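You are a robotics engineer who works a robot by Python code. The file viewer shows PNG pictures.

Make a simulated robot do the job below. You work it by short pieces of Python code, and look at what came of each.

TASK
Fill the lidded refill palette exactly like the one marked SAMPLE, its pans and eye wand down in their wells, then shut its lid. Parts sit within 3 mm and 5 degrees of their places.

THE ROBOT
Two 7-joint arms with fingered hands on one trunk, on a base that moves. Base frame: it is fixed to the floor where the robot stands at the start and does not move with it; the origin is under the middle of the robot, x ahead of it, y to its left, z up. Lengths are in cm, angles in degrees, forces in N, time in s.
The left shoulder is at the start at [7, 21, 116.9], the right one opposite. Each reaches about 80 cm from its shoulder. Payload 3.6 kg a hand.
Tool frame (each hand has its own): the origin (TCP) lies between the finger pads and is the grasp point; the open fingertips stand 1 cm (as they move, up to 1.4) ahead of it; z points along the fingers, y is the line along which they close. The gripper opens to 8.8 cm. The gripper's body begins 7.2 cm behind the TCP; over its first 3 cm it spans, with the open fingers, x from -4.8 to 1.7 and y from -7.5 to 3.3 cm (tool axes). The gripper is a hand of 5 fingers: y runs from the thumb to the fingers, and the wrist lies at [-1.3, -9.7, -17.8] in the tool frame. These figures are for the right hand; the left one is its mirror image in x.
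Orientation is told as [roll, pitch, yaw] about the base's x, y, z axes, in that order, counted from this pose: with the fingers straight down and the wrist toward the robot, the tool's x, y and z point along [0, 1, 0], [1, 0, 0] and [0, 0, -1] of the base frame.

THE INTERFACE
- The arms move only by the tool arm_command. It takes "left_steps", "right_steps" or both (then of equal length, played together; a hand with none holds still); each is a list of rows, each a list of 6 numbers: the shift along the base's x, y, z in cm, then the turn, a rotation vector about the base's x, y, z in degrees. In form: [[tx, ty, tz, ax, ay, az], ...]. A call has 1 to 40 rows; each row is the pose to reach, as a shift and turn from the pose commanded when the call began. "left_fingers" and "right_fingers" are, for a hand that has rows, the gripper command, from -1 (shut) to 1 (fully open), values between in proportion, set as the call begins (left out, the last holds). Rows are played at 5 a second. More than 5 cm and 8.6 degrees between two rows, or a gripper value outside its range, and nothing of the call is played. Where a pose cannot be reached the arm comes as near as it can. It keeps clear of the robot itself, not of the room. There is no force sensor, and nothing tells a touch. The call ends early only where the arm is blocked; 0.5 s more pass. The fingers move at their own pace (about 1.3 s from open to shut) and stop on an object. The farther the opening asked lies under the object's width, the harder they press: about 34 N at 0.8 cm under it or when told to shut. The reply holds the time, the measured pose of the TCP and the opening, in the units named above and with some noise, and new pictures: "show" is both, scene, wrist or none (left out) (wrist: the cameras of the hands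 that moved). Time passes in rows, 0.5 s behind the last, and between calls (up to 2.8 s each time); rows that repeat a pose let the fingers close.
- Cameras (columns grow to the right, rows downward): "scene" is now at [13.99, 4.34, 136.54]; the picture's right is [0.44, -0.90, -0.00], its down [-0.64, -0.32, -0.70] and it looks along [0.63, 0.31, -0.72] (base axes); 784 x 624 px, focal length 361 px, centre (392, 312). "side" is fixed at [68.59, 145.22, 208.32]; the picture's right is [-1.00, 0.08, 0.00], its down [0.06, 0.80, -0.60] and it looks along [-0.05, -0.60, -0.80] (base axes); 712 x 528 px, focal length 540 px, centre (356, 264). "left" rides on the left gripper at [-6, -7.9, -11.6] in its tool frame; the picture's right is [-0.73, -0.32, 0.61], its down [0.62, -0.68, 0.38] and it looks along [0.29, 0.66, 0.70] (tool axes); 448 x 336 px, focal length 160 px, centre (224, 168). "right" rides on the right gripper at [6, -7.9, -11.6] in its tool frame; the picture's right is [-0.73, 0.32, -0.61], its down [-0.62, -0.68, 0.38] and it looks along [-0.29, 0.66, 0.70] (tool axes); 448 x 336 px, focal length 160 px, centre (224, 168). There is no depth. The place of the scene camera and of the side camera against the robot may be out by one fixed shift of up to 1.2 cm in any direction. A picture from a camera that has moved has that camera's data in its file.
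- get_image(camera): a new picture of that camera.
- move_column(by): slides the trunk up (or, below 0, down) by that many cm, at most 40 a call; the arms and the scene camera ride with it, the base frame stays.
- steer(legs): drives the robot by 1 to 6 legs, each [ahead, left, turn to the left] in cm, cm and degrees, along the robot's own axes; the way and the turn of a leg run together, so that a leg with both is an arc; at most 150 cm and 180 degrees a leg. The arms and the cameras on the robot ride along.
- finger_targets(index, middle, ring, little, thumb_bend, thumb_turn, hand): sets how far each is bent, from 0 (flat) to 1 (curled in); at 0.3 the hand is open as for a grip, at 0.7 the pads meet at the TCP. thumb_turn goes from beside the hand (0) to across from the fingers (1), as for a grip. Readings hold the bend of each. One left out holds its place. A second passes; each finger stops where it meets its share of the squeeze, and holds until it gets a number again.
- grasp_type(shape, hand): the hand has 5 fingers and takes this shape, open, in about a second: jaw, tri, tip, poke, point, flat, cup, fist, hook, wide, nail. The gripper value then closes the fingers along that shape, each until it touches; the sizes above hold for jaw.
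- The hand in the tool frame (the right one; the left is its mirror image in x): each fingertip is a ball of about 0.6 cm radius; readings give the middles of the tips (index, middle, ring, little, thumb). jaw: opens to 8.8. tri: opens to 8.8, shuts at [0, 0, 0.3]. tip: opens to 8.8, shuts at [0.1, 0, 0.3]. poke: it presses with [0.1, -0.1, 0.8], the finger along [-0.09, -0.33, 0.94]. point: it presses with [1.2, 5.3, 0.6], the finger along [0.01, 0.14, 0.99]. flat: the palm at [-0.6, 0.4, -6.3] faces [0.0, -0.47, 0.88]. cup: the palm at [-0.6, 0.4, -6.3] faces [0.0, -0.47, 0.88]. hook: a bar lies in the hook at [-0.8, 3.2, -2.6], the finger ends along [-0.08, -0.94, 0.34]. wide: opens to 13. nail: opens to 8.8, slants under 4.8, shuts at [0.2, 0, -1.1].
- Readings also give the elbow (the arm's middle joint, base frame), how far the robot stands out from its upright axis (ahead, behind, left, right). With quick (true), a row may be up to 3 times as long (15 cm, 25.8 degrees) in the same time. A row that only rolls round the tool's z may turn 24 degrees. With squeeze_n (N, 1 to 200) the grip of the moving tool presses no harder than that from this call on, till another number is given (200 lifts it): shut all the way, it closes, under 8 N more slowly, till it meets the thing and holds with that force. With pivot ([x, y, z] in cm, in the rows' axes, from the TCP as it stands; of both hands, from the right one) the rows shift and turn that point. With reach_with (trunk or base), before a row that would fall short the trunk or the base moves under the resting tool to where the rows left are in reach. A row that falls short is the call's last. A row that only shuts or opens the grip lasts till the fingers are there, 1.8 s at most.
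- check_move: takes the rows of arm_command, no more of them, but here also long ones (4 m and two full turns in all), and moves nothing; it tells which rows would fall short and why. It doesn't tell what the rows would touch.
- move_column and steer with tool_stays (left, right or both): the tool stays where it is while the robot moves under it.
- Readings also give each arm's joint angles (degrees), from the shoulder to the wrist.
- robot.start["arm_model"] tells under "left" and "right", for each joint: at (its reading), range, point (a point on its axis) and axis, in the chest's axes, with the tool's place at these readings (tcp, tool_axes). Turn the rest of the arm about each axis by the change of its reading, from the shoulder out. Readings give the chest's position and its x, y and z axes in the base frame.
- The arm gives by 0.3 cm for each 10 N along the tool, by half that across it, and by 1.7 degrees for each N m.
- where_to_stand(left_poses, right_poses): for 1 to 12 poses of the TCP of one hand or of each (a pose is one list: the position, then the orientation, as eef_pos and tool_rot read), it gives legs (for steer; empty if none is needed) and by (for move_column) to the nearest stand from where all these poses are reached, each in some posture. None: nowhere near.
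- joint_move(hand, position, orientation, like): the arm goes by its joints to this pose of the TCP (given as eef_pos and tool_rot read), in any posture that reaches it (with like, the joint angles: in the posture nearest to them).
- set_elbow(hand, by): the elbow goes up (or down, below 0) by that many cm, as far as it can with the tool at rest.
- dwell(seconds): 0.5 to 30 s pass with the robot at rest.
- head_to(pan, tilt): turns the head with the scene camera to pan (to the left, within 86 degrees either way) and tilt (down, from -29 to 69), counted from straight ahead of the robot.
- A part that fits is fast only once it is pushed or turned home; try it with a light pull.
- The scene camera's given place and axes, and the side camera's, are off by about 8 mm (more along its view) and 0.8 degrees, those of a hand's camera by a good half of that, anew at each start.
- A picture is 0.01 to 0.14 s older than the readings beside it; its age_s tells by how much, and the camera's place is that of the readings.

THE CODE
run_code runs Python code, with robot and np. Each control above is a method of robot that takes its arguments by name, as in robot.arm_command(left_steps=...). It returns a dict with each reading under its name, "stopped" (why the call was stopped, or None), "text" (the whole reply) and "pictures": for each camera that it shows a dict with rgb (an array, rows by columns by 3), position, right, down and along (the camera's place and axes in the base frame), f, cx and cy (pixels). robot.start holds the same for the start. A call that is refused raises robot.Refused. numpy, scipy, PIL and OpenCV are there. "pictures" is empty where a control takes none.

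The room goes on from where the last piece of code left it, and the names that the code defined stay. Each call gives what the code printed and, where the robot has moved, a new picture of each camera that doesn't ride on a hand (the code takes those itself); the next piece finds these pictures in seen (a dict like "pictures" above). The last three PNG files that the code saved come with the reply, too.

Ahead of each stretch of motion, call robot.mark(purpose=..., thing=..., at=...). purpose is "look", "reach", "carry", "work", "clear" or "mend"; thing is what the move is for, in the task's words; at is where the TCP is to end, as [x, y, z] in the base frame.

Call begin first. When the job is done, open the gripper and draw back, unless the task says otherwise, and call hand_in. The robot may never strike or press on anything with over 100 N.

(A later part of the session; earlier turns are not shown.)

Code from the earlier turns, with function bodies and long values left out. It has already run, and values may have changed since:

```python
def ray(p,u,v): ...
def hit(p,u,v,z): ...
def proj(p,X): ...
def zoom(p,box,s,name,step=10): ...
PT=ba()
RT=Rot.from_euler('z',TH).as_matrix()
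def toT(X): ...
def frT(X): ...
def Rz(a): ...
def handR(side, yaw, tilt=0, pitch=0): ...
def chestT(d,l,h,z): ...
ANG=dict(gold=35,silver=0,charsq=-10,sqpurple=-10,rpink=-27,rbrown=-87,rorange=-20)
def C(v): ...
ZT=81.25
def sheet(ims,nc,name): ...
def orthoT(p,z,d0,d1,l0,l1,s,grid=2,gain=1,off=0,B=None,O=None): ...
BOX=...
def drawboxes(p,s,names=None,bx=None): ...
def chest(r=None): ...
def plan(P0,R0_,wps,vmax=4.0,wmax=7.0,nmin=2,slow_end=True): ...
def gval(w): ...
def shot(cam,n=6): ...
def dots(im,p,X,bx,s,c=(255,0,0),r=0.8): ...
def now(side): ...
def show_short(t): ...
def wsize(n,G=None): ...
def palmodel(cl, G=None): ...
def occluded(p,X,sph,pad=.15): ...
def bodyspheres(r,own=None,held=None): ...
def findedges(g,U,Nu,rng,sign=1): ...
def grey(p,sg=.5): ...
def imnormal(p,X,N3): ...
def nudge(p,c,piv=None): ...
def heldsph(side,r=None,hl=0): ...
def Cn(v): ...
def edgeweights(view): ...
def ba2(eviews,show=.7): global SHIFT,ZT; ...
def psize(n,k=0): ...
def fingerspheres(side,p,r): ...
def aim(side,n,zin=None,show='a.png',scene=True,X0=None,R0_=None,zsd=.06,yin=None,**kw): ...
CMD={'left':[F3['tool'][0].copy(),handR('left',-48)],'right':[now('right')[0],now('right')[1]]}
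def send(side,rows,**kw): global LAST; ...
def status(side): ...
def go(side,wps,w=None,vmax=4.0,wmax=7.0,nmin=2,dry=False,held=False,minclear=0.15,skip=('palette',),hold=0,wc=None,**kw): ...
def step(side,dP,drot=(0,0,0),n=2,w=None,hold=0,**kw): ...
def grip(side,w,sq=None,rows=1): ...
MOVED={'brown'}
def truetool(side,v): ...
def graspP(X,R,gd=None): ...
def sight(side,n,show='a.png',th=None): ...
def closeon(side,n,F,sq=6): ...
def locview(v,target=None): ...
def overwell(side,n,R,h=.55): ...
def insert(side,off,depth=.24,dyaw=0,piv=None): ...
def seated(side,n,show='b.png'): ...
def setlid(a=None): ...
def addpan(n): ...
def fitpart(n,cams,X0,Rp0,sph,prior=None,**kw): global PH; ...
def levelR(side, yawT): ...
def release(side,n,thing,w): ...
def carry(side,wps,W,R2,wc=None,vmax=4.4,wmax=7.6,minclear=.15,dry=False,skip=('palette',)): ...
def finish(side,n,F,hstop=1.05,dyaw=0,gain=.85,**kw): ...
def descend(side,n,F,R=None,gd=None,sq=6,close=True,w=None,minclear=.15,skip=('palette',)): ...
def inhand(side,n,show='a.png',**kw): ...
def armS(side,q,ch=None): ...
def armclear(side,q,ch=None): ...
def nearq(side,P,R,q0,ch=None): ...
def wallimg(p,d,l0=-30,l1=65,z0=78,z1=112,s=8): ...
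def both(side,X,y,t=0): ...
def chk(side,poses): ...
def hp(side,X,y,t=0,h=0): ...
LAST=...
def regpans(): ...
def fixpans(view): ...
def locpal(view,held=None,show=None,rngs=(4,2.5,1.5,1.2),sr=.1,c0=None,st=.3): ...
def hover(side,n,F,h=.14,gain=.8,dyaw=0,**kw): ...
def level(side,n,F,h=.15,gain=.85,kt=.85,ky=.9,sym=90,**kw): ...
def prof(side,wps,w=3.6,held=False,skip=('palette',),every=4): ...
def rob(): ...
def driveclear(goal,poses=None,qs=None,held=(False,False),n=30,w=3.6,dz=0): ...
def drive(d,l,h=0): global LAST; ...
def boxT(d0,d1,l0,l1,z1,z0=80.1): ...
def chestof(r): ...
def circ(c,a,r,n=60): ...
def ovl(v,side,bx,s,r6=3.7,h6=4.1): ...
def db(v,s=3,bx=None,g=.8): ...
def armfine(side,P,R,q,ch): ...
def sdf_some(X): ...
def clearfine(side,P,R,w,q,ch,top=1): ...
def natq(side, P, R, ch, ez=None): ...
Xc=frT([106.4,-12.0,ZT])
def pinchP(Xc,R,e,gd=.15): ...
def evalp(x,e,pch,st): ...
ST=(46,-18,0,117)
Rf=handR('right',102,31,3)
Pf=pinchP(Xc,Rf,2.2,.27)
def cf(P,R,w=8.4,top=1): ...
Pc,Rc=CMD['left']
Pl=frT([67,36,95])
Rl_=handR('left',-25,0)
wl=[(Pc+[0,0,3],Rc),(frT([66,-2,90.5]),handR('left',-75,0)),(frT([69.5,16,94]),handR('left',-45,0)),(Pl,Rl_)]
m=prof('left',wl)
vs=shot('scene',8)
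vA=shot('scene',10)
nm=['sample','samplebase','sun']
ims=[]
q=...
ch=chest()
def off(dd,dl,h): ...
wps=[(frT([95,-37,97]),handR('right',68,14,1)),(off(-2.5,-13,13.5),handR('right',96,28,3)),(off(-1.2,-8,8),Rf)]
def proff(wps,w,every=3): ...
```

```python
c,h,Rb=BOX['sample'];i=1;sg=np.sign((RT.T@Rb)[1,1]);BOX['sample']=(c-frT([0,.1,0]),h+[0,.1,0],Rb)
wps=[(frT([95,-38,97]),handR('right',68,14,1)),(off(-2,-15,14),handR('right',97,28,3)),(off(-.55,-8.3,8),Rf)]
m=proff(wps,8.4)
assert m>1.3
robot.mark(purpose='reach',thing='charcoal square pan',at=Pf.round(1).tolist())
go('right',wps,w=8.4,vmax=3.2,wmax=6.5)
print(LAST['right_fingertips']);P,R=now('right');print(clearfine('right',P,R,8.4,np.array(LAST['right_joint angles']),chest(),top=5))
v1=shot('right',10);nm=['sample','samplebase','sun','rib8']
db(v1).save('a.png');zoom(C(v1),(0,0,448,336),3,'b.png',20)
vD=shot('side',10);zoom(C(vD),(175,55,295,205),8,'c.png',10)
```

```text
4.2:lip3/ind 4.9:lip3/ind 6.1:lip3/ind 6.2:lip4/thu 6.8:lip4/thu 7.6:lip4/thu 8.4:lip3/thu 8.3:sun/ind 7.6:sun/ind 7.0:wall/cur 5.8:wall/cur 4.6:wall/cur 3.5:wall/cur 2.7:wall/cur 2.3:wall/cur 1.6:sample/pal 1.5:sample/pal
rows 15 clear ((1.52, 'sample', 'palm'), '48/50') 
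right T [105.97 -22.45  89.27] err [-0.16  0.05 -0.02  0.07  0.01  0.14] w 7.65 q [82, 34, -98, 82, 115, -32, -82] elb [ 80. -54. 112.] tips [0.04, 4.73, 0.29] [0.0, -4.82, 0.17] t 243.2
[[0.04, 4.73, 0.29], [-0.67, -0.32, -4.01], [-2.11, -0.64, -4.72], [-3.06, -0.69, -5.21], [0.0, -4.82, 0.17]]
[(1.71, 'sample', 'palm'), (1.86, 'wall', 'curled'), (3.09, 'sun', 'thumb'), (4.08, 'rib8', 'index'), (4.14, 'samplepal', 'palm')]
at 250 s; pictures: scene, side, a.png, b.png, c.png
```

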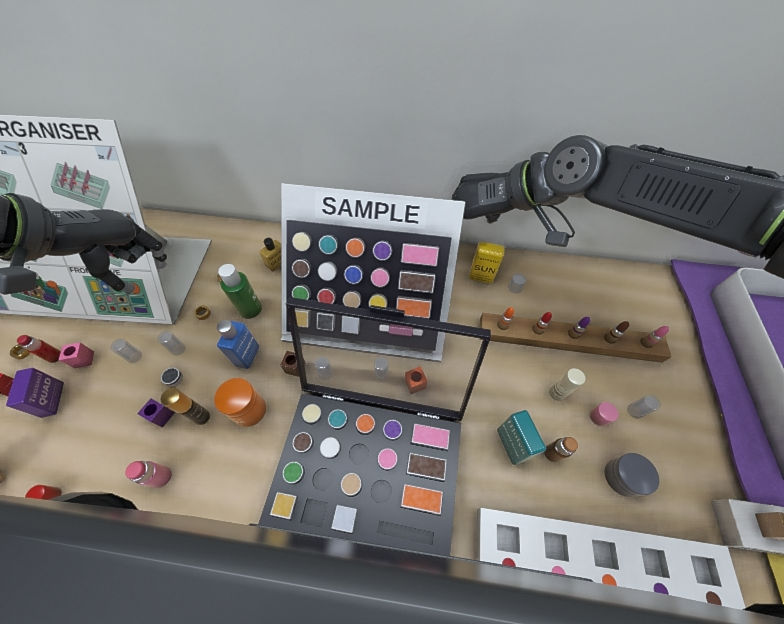

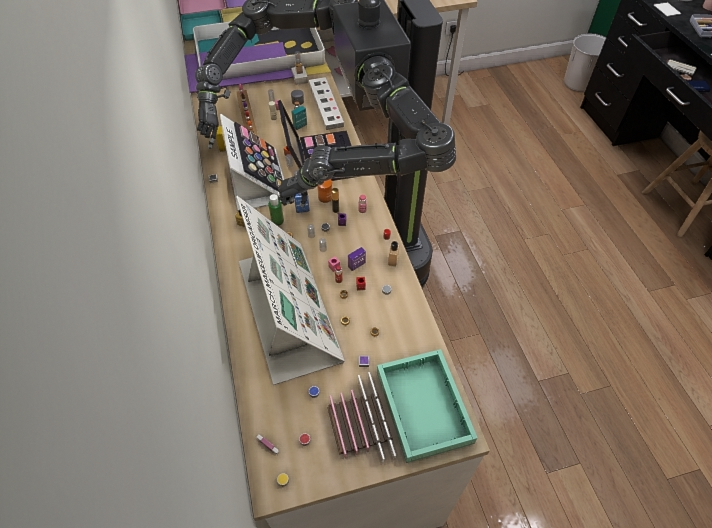

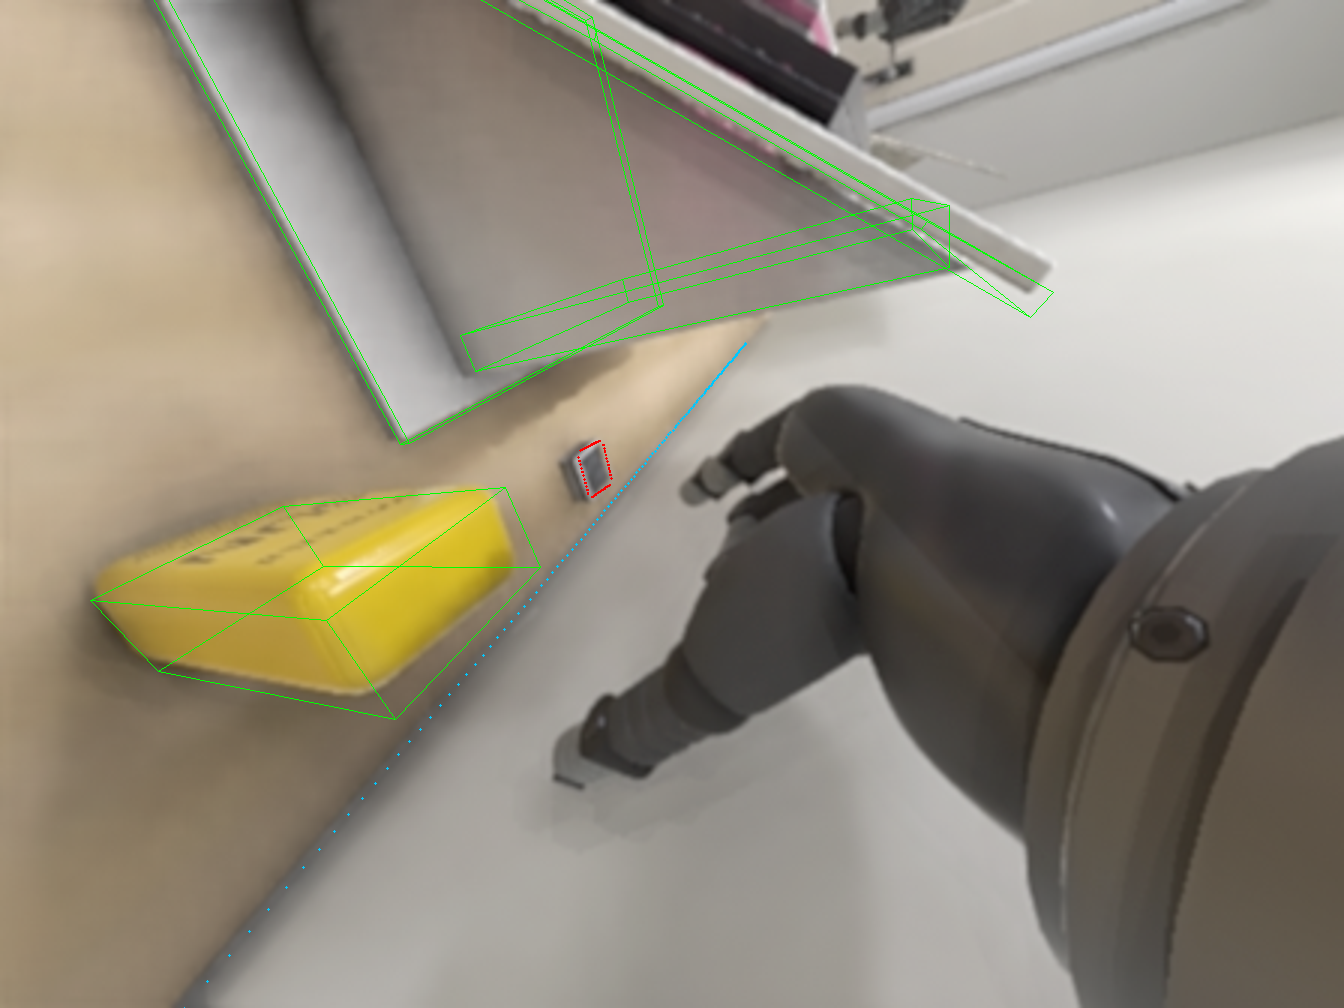

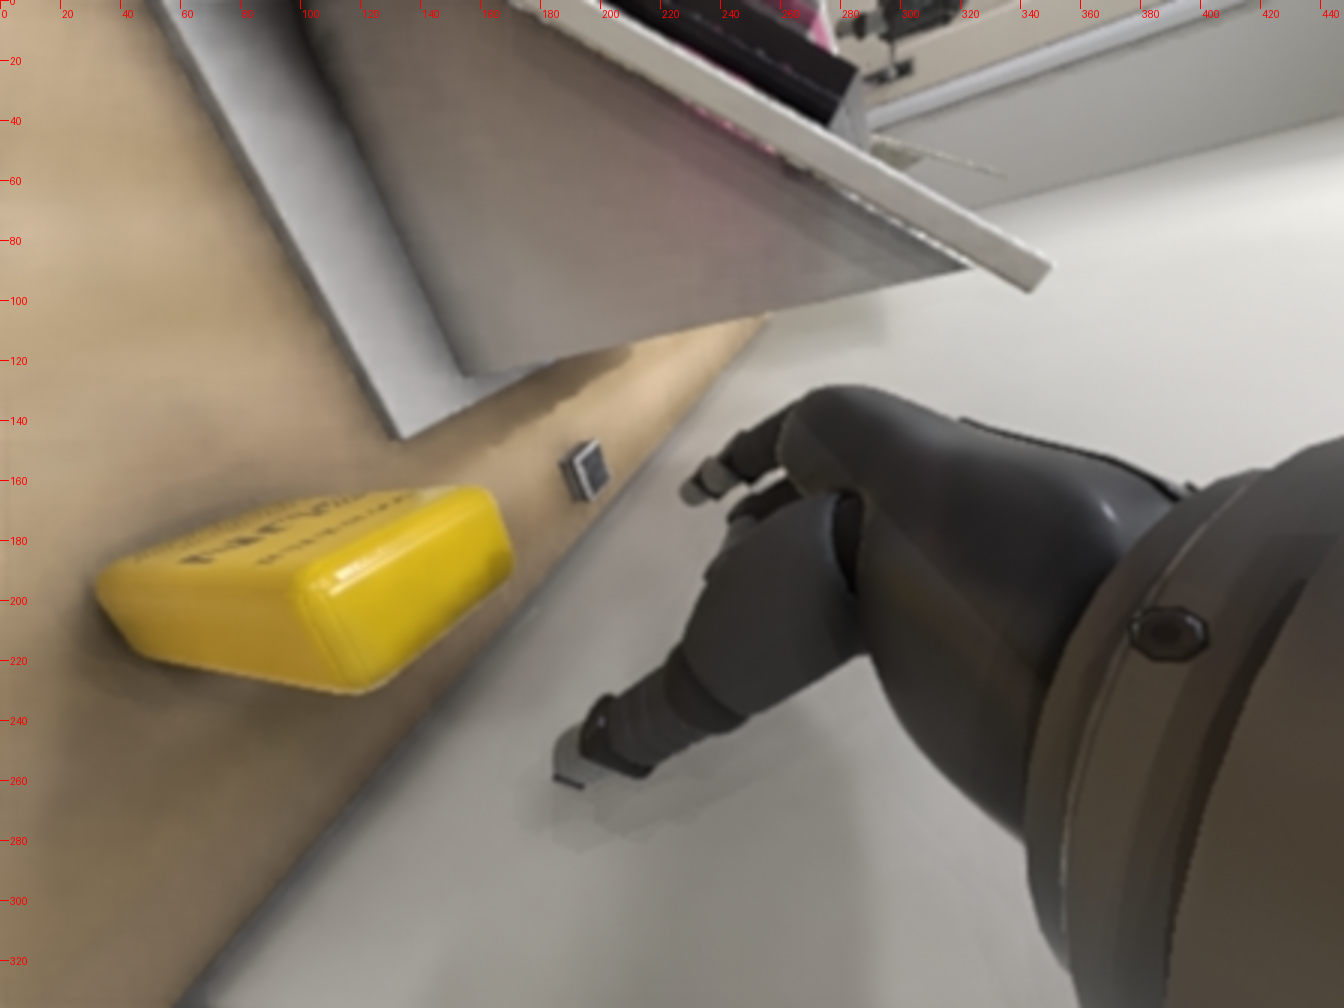

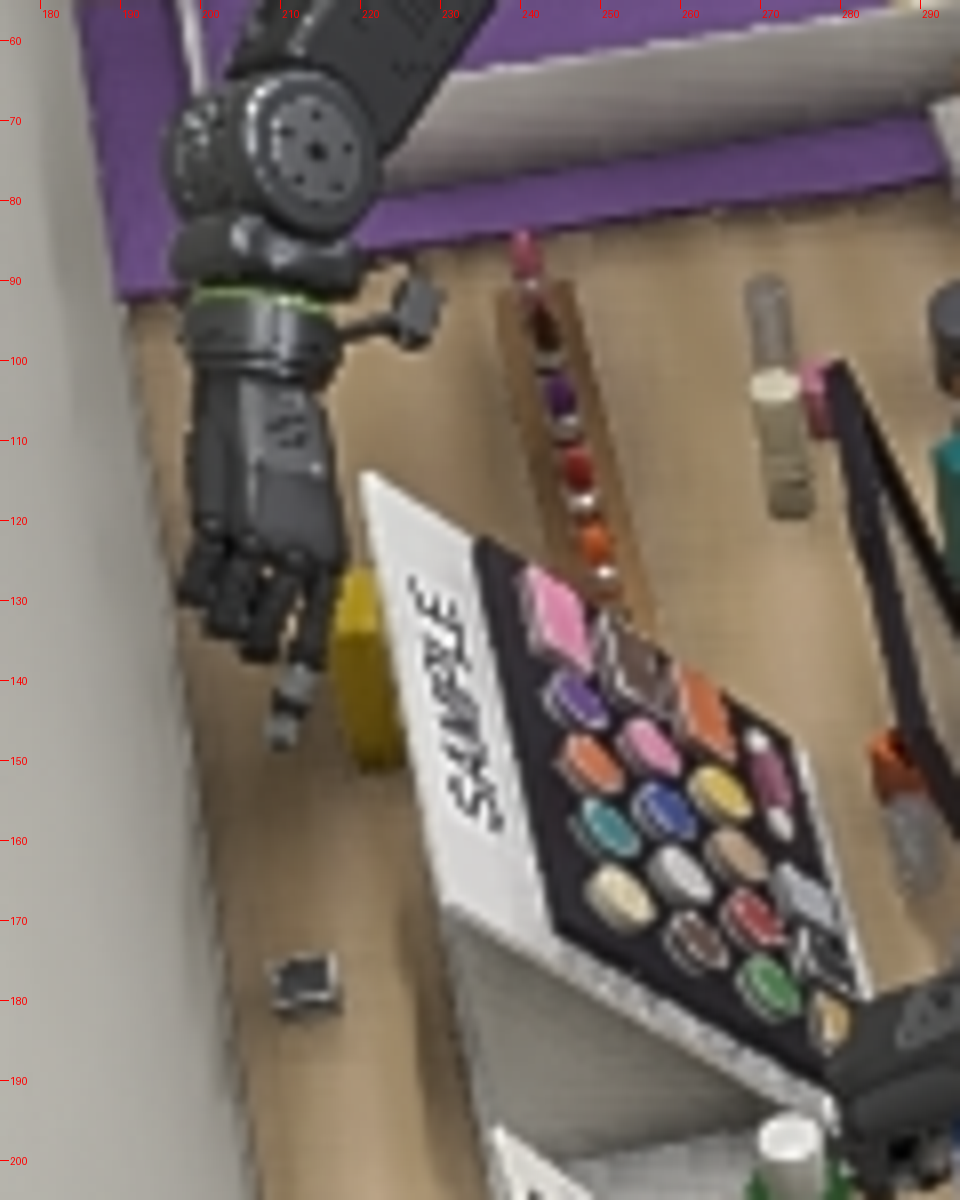

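```python
F=sight('right','charsq',th=-6)
p=Cn(F['view'])
for k,a,b in [('front',(351,88.5),None),('back',(343.5,97.5),None)]:
    o,dv=ray(p,*a);oT,dT=toT(o),toT(dv);print(k,(oT+dT*(-21.3-oT[1])/dT[1]).round(2))
o,dv=ray(p,323.5,89.3);oT,dT=toT(o),toT(dv);print('rib apex',(oT+dT*(-16.2-oT[1])/dT[1]).round(2))
print('rib foot',toT(hit(p,155,125.3,80.6)).round(2))
orthoT(p,80.1,103,112,-34,-4,40,gain=1.4).save('b.png')
print(status('right'),robot.get_image(camera='side')['right_fingertips'] if 0 else '')
```

```text
ri165 c [-0.02  0.11  0.05  0.    0.    0.  ] lm 0 | part T [106.53 -11.89  81.27] moved [ 0.13  0.11 -0.  ] yaw -0.5 [-0.26] [44] 0.1 | tool-cmd [-0.17  0.05 -0.03]
front [ 99.12 -21.3   98.77]
back [ 99.5  -21.3   98.47]
rib apex [ 99.62 -16.2   98.22]
rib foot [ 99.43 -17.21  80.6 ]
right T [105.97 -22.46  89.27] err [-0.16  0.05 -0.02  0.07  0.01  0.14] w 7.65 q [82, 34, -98, 82, 115, -32, -82] elb [ 80. -54. 112.] tips [0.04, 4.73, 0.29] [0.0, -4.82, 0.17] t 243.2
None
at 255 s; pictures: a.png, b.png
```

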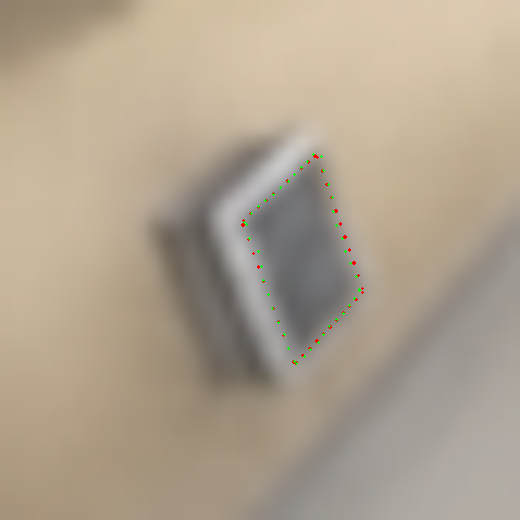

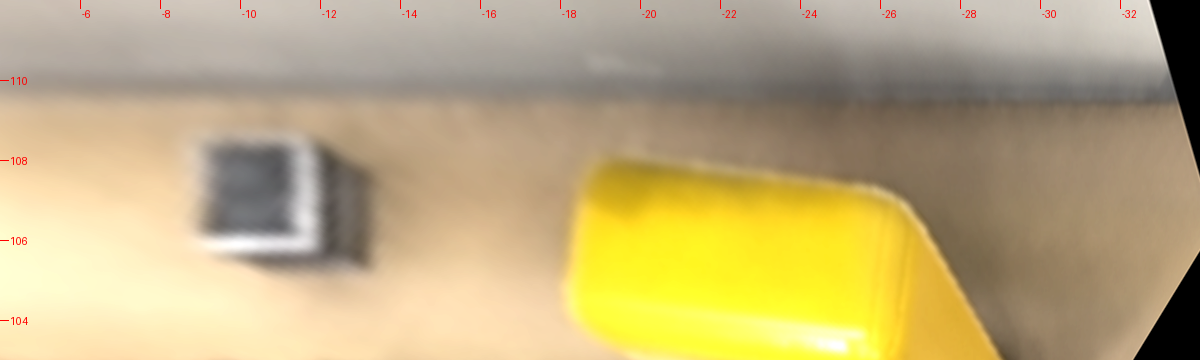

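```python
c,h,Rb=BOX['sample'];V=np.array([[i,j,k] for i in(-1,1) for j in(-1,1) for k in(-1,1)]);print(toT((c+(V*h)@Rb.T)[0]),[toT(x).round(2).tolist() for x in c+(V*h)@Rb.T if toT(x)[2]>95 and toT(x)[1]<0])
BOX['sample']=(c+frT([-.32,0,0]),h,Rb)
for i in range(9):
    c,h,Rb=BOX['rib%d'%i];BOX['rib%d'%i]=(c-frT([0,.5,0]),h+[0,.5,0],Rb)
c,h,Rb=BOX['wall'];BOX['wall']=(c-frT([.1,0,0]),h,Rb)
Xc=F['X'].copy();PT['charsq']=Xc.copy();ANG['charsq']=-.5;ch=chest()
print(toT(ch[0]))
for e in(1.2,2.2):
  for y in(94,97,100,103):
    b=[]
    for t in range(20,38,1):
        R=handR('right',y,t,3);P=pinchP(Xc,R,e,.27);c0=cf(P,R,3.6+2*e);c1=cf(P+frT([0,-.4,1.4]),R,3.6+2*e);b.append((min(c0,c1),t))
    print(e,y,max(b))
```

```text
[ 84.58169314 -21.3         80.27702888] [[99.98, -21.3, 98.48], [99.6, -21.3, 98.8]]
[ 45.96702141 -17.90904359 116.38      ]
1.2 94 ((0.03, 'sample', 'wrist'), 20)
1.2 97 ((0.19, 'wall', 'curled'), 21)
1.2 100 ((0.39, 'wall', 'curled'), 23)
1.2 103 ((0.59, 'wall', 'curled'), 25)
2.2 94 ((0.28, 'wall', 'curled'), 23)
2.2 97 ((0.51, 'sample', 'wrist'), 26)
2.2 100 ((0.74, 'wall', 'curled'), 29)
2.2 103 ((0.99, 'wall', 'curled'), 32)
at 255 s; pictures: none, as the robot has not moved
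```

```python
for e in(1.6,2.3):
  for y in(95,98,101,104):
    b=[]
    for t in range(20,38,1):
        R=handR('right',y,t,3);P=pinchP(Xc,R,e,.27);b.append((cf(P,R,3.7+2*e),t))
    print(e,y,max(b))
yf,tf=101,30
Rf=handR('right',yf,tf,3);Pf=pinchP(Xc,Rf,2.3,.27);print(toT(Pf),cf(Pf,Rf,8.35,top=5))
th=np.array([0,-4.82,.17]);ix=np.array([.04,4.73,.29])
def rock(pch,dl=0,h=0,dd=0):
    R=handR('right',yf,tf,3+pch);return Pf+Rf@th-R@th+frT([dd,dl,h]),R
for a in [(0,0,0),(3,0,.2),(6,0,.5),(6,-1,1.2),(5,-3,3),(3,-5.5,5.5)]:
    P,R=rock(*a);print(a,'ix',toT(P+R@ix-Xc).round(2),'th',toT(P+R@th).round(2),cf(P,R,8.35,top=4))
```

```text
1.6 95 ((0.46, 'sample', 'wrist'), 25)
1.6 98 ((0.67, 'sample', 'wrist'), 27)
1.6 101 ((0.86, 'sample', 'wrist'), 30)
1.6 104 ((1.07, 'rib8', 'palm'), 32)
2.3 95 ((0.61, 'wall', 'curled'), 27)
2.3 98 ((0.75, 'wall', 'curled'), 29)
2.3 101 ((0.95, 'rib8', 'palm'), 32)
2.3 104 ((0.96, 'wall', 'thumb'), 34)
[106.80176989 -14.19528238  81.29977332] [(0.81, 'wall', 'curled'), (1.25, 'rib8', 'palm'), (1.37, 'sample', 'wrist'), (1.8, 'sun', 'cam'), (2.75, 'rib7', 'palm')]
(0, 0, 0) ix [-0.53  2.37  0.01] th [107.8 -18.9  80.9] [(0.81, 'wall', 'curled'), (1.25, 'rib8', 'palm'), (1.37, 'sample', 'wrist'), (1.8, 'sun', 'cam')]
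(3, 0, 0.2) ix [-0.52  2.33  0.71] th [107.8 -18.9  81.1] [(0.75, 'wall', 'curled'), (1.38, 'rib8', 'palm'), (1.57, 'sun', 'cam'), (1.84, 'sample', 'wrist')]
(6, 0, 0.5) ix [-0.51  2.28  1.5 ] th [107.8 -18.9  81.4] [(0.69, 'wall', 'curled'), (1.46, 'sun', 'cam'), (1.5, 'rib8', 'palm'), (2.39, 'sample', 'wrist')]
(6, -1, 1.2) ix [-0.51  1.28  2.2 ] th [107.8 -19.9  82.1] [(0.69, 'wall', 'curled'), (1.57, 'rib8', 'palm'), (1.71, 'sun', 'cam'), (2.67, 'sample', 'j7')]
(5, -3, 3) ix [-0.51 -0.7   3.84] th [107.8 -21.9  83.9] [(0.71, 'wall', 'curled'), (1.7, 'rib8', 'palm'), (2.54, 'sun', 'cam'), (2.89, 'sample', 'flange')]
(3, -5.5, 5.5) ix [-0.52 -3.17  6.01] th [107.8 -24.4  86.4] [(0.75, 'wall', 'curled'), (2.28, 'rib8', 'palm'), (2.65, 'sun', 'thumb'), (3.02, 'sample', 'palm')]
at 255 s; pictures: none, as the robot has not moved
```

```python
yf,tf,pf=101,31,1.5
def setfinal(Xc,a=-.1,e=2.3,gd=.35):
    global Rf,Pf
    Rf=handR('right',yf,tf,pf);hx=frT([np.sin(np.radians(yf)),-np.cos(np.radians(yf)),0]);Pf=pinchP(Xc,Rf,e,gd)+hx*a
def rock(pch,dl=0,h=0,dd=0):
    R=handR('right',yf,tf,pf+pch);return Pf+Rf@th-R@th+frT([dd,dl,h]),R
setfinal(Xc)
for a in [(0,0,0),(3,0,.2),(6,0,.7)]:
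    P,R=rock(*a);print(a,'ix',toT(P+R@ix-Xc).round(2),'th',toT(P+R@th).round(2),cf(P,R,8.35,top=4))
wps=[rock(4,-5,5.2,-.4),rock(6,-2.2,2.6,-.2),rock(6,-.2,.8,-.05)]
m=proff(wps,8.35)
def gofine(side,wps,vmax=1.3,wmax=3,**kw):
    rows,X,Rs=plan(*CMD[side],wps,vmax,wmax);ck=robot.check_move(**{side+'_steps':rows.round(3).tolist()});assert ck['text'].startswith('every row is in reach'),ck['text']
    print('rows',len(rows));send(side,rows,**kw);status(side)
assert m>.85
gofine('right',wps)
P,R=now('right');print(clearfine('right',P,R,8.35,np.array(LAST['right_joint angles']),chest(),top=5),LAST['right_fingertips'])
F=sight('right','charsq');db(F['view']).save('b.png')
vD=shot('side',6);zoom(C(vD),(175,75,275,205),9,'c.png',10)
```

```text
(0, 0, 0) ix [-0.63  2.35 -0.2 ] th [107.7  -18.92  80.95] [(0.96, 'rib8', 'palm'), (1.0, 'sample', 'wrist'), (1.02, 'wall', 'curled'), (2.08, 'sun', 'cam')]
(3, 0, 0.2) ix [-0.62  2.33  0.5 ] th [107.7  -18.92  81.15] [(0.97, 'wall', 'curled'), (1.06, 'rib8', 'palm'), (1.46, 'sample', 'wrist'), (1.83, 'sun', 'cam')]
(6, 0, 0.7) ix [-0.61  2.29  1.5 ] th [107.7  -18.92  81.65] [(0.91, 'wall', 'curled'), (1.22, 'rib8', 'palm'), (1.83, 'sun', 'cam'), (1.89, 'sample', 'wrist')]
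1.6:wall/cur 1.5:wall/cur 1.5:wall/cur 1.4:wall/cur 1.4:wall/cur 1.4:wall/cur 1.3:wall/cur 1.3:rib8/pal 1.2:rib8/pal 1.2:rib8/pal 1.2:rib8/pal 1.1:wall/cur 1.1:wall/cur 1.1:wall/cur 1.0:wall/cur 1.0:wall/cur 1.0:wall/cur
rows 11
right T [106.47 -14.45  82.33] err [-0.19  0.01 -0.19  0.22  0.26  0.16] w 7.65 q [70, 20, -94, 67, 116, -26, -88] elb [ 81. -47. 106.] tips [0.04, 4.73, 0.29] [0.0, -4.82, 0.17] t 259.7
[(1.02, 'rib8', 'palm'), (1.12, 'wall', 'curled'), (1.84, 'sun', 'cam'), (2.07, 'sample', 'wrist'), (2.52, 'rib7', 'palm')] [[0.04, 4.73, 0.29], [-0.67, -0.32, -4.01], [-2.11, -0.64, -4.72], [-3.06, -0.69, -5.21], [0.0, -4.82, 0.17]]
ri166 c [0.11 0.07 0.08 0.   0.   0.  ] lm 0 | part T [106.54 -12.    81.27] moved [ 0.01 -0.11 -0.  ] yaw 0.4 [-0.21] [43] 0.16 | tool-cmd [-0.19  0.01 -0.18]
at 265 s; pictures: scene, side, a.png, b.png, c.png
```

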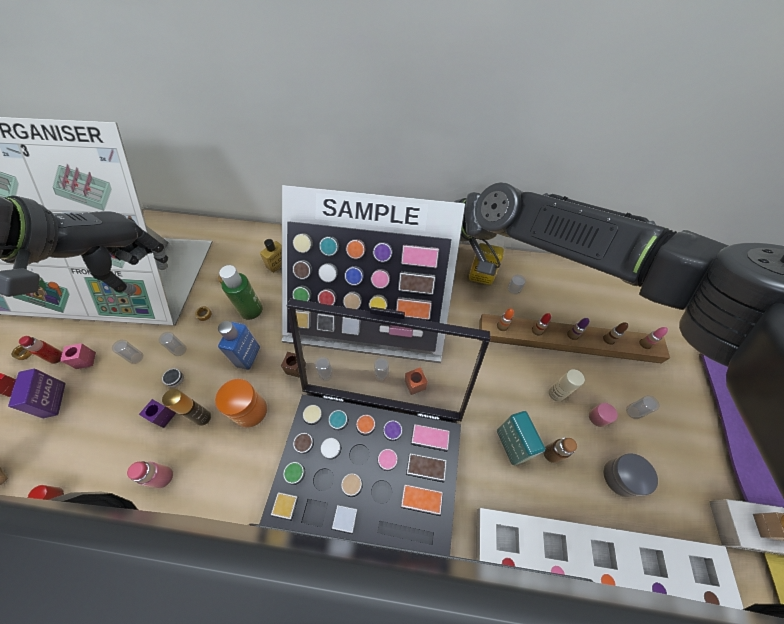

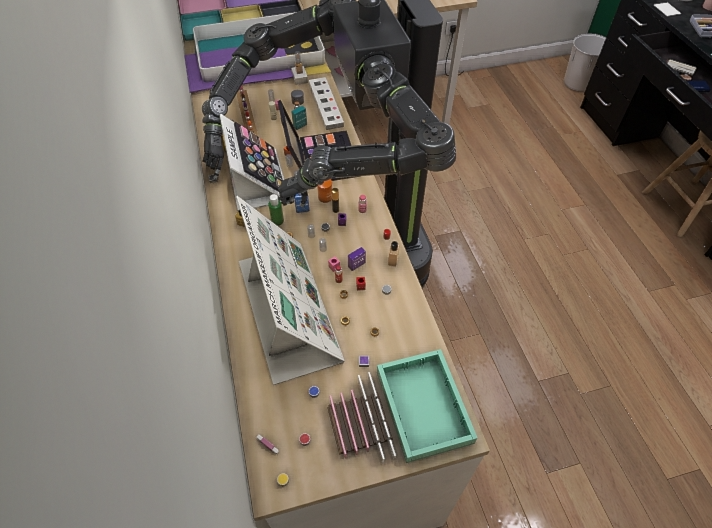

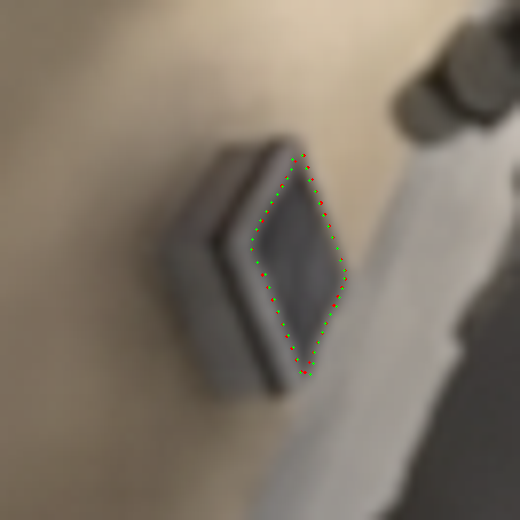

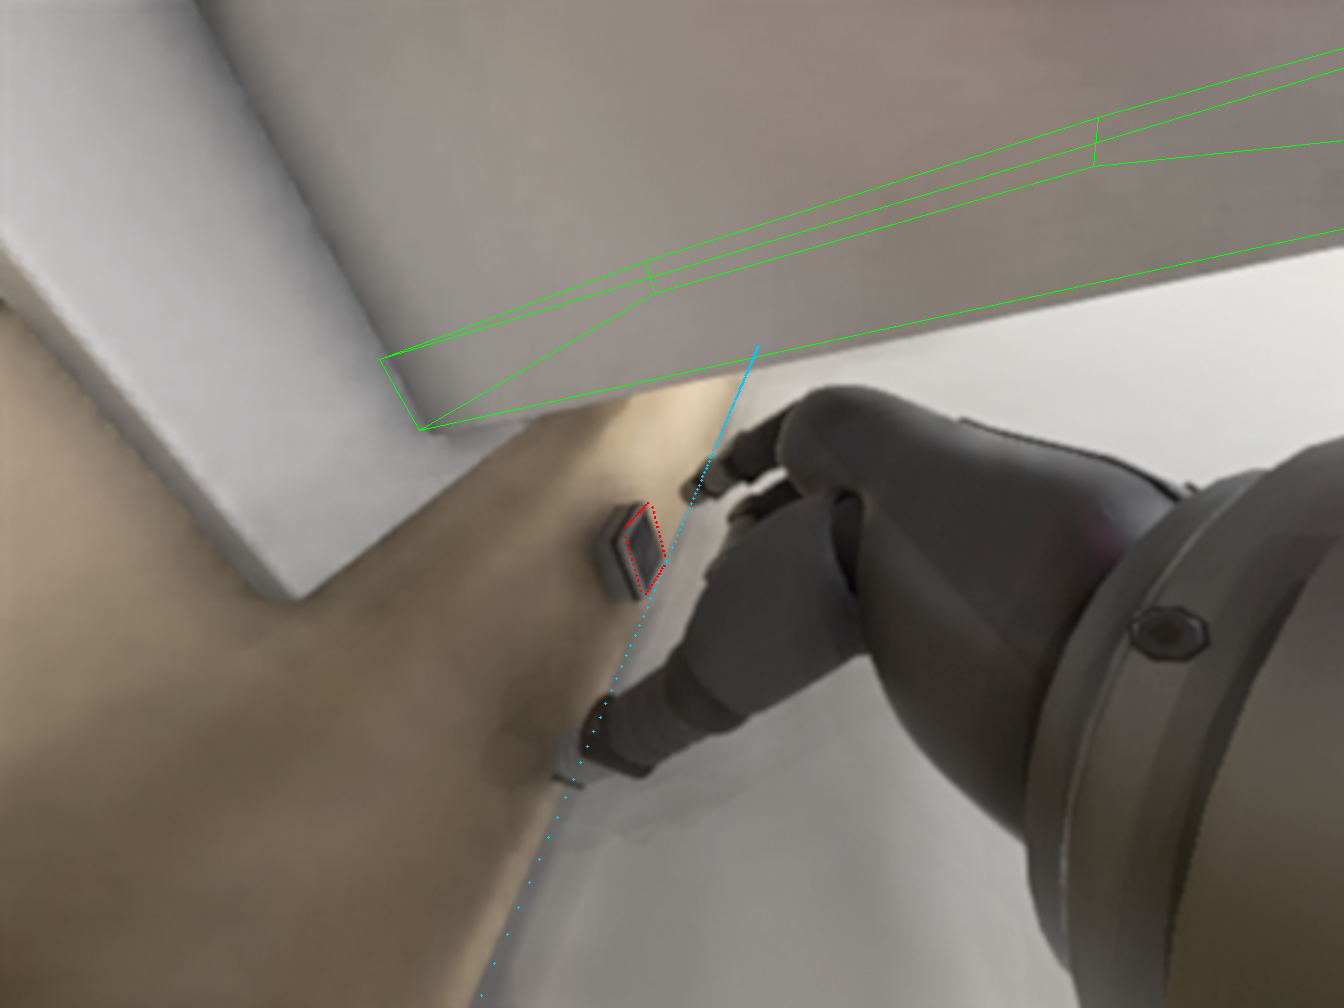

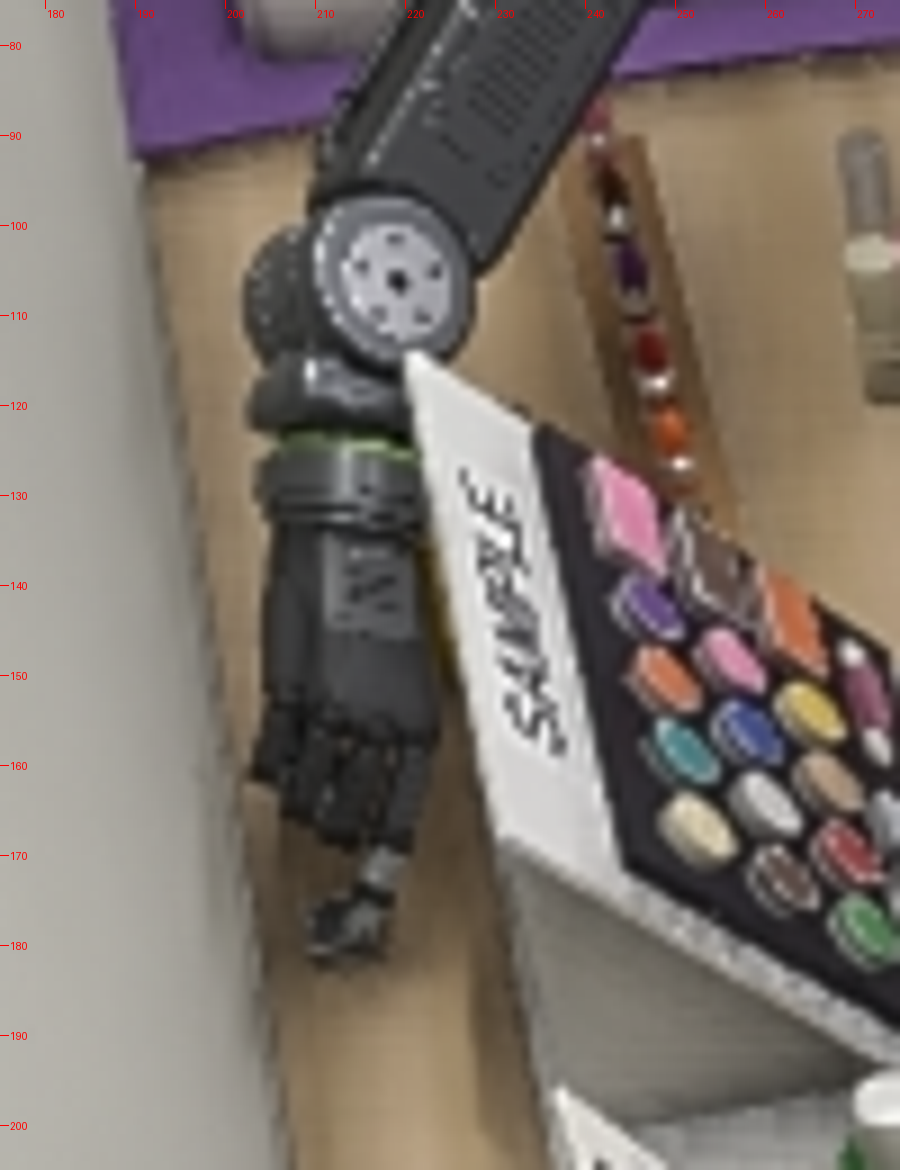

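```python
Xc=frT([106.54,-11.97,ZT]);PT['charsq']=Xc.copy();ANG['charsq']=0
setfinal(Xc,a=-.07,e=2.25,gd=.31);cor=-frT([-.19,.01,-.18])*.7
wps=[(rock(3.5,0,.3)[0]+cor,rock(3.5)[1]),(Pf+cor,Rf)]
gofine('right',wps,vmax=.8,wmax=2.5)
P,R=now('right');print(clearfine('right',P,R,8.35,np.array(LAST['right_joint angles']),chest(),top=5))
F=sight('right','charsq');Pt,Rt=F['tool']
print('ix',toT(Pt+Rt@ix-F['X']).round(2),'th',toT(Pt+Rt@th).round(2),'pan in tool',(Rt.T@(F['X']-Pt)).round(2))
hx=frT([np.sin(np.radians(yf)),-np.cos(np.radians(yf)),0]);print('a',(Pt+Rt@[0,0,.33]-F['X'])@hx)
zoom(C(F['view']),(160,120,300,280),7,'b.png',10)
```

```text
rows 5
right T [106.9  -14.29  81.3 ] err [ 0.04 -0.05 -0.08  0.06  0.21  0.18] w 7.65 q [73, 17, -100, 65, 111, -26, -82] elb [ 82. -45. 108.] tips [0.04, 4.73, 0.29] [0.0, -4.82, 0.17] t 268.0
[(0.8, 'wall', 'curled'), (1.14, 'sample', 'wrist'), (1.2, 'rib8', 'palm'), (1.81, 'sun', 'cam'), (2.7, 'rib7', 'palm')]
ri168 c [0.05 0.08 0.06 0.   0.   0.  ] lm 0 | part T [106.55 -12.14  81.27] moved [ 0.01 -0.17 -0.  ] yaw -0.4 [-0.22] [44] 0.13 | tool-cmd [ 0.05 -0.05 -0.08]
ix [-0.45  2.51 -0.1 ] th [107.92 -19.    81.02] pan in tool [-0.01  2.18  0.12]
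a 0.10183947252076225
at 271 s; pictures: scene, side, a.png, b.png
```

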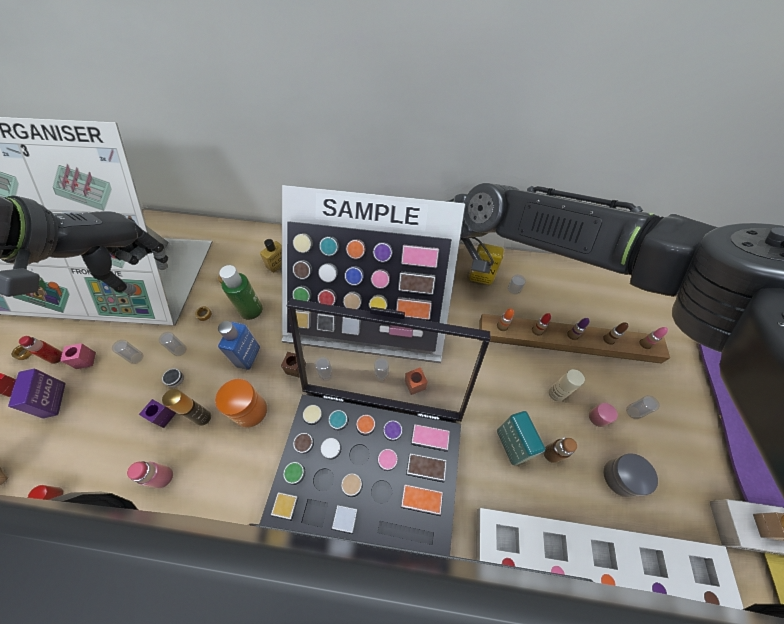

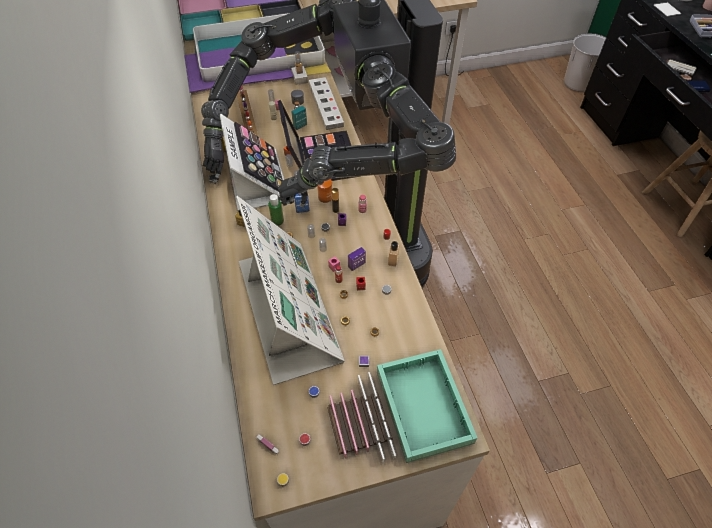

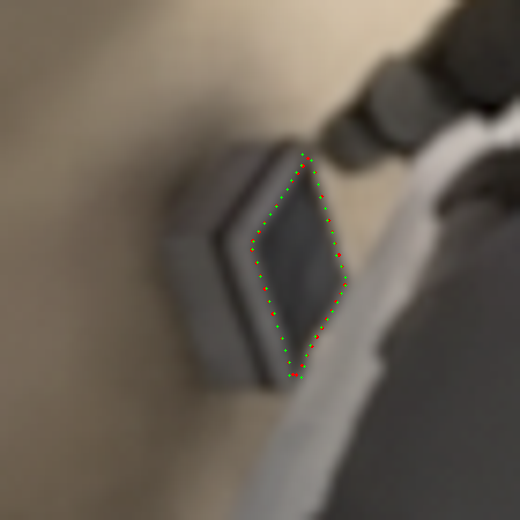

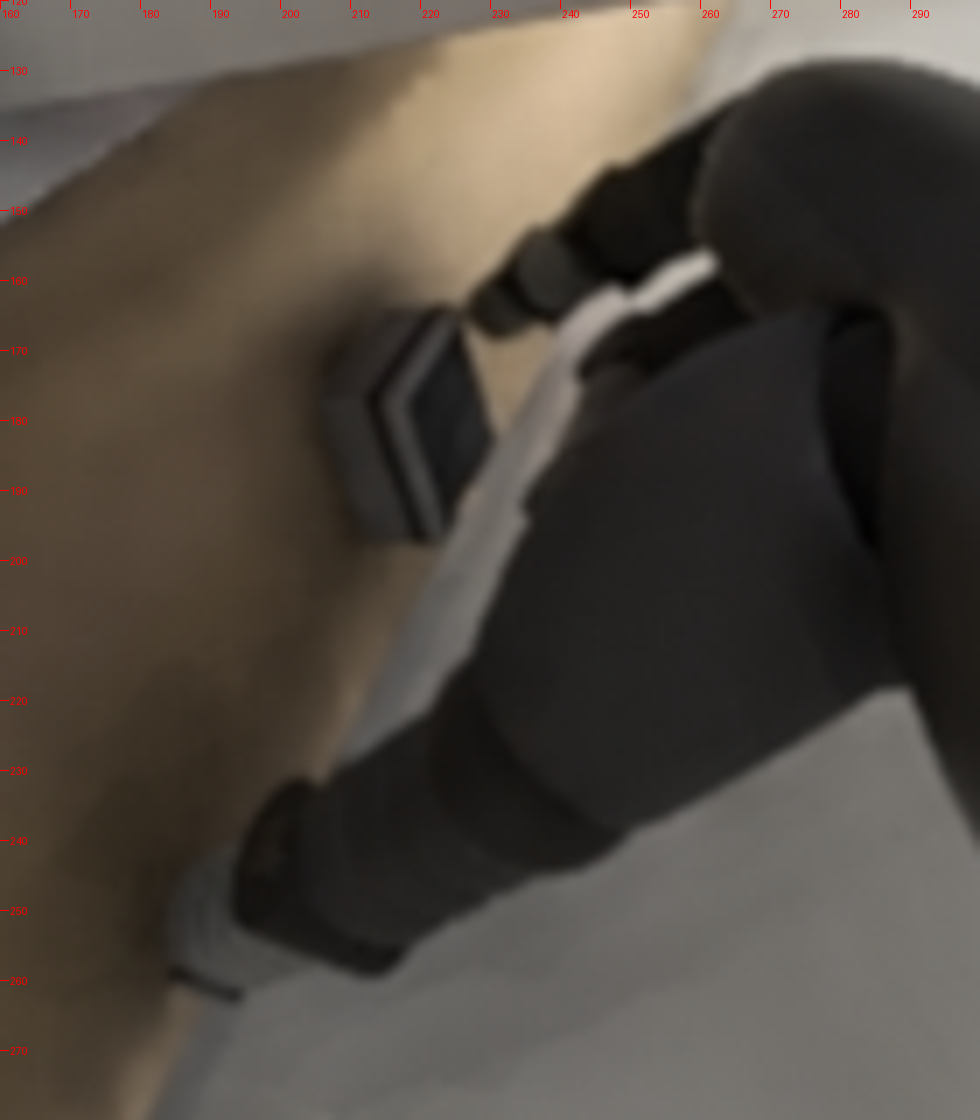

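```python
p=Cn(F['view']);print(proj(p,Pt+Rt@ix),proj(p,Pt+Rt@th))
d_=-hx*.1+[0,0,-.13]
send('right',[np.r_[d_,0,0,0]]*8,right_fingers=gval(0),squeeze_n=6);status('right');MOVED.add('charsq')
v=shot('right',8);p,c,M,nl=locview(v);Pt,Rt=truetool('right',v)
X0=Pt+Rt@[0,0,.33];X0[2]=ZT
G=fitpart('charsq',[p],X0,RT@Rz(6),fingerspheres('right',p,LAST),prior=lambda X:[(X[2]-ZT)/.05],show='a.png',bottom=False,tiltsd=3)
Rl=RT.T@G['R'];print('part',toT(G['X']).round(2),'yaw',np.degrees(np.arctan2(Rl[1,0],Rl[0,0])),'n',Rl[:,2].round(3),'in hand',(Rt.T@(G['X']-Pt)).round(2),G['g'],G['n'],G['rms'])
q=dict(C(v));q['rgb']=255*(q['rgb']/255.)**.7;zoom(q,(160,130,290,260),8,'b.png',10)
```

```text
[230.69163493 164.08396537] [193.3295959  252.18603117]
right T [106.72 -14.41  81.28] err [-0.04 -0.15  0.03  0.12  0.23  0.15] w 2.3 q [73, 17, -101, 66, 110, -25, -81] elb [ 81. -45. 108.] tips [0.08, 1.56, 0.42] [0.1, -2.18, 0.23] t 274.9
part [106.81 -14.57  81.27] yaw 4.7293897363387165 n [0.016 0.026 1.   ] in hand [-0.04 -0.18  0.04] [-0.16] [24] 0.06941495722675617
at 275 s; pictures: scene, side, a.png, b.png
```

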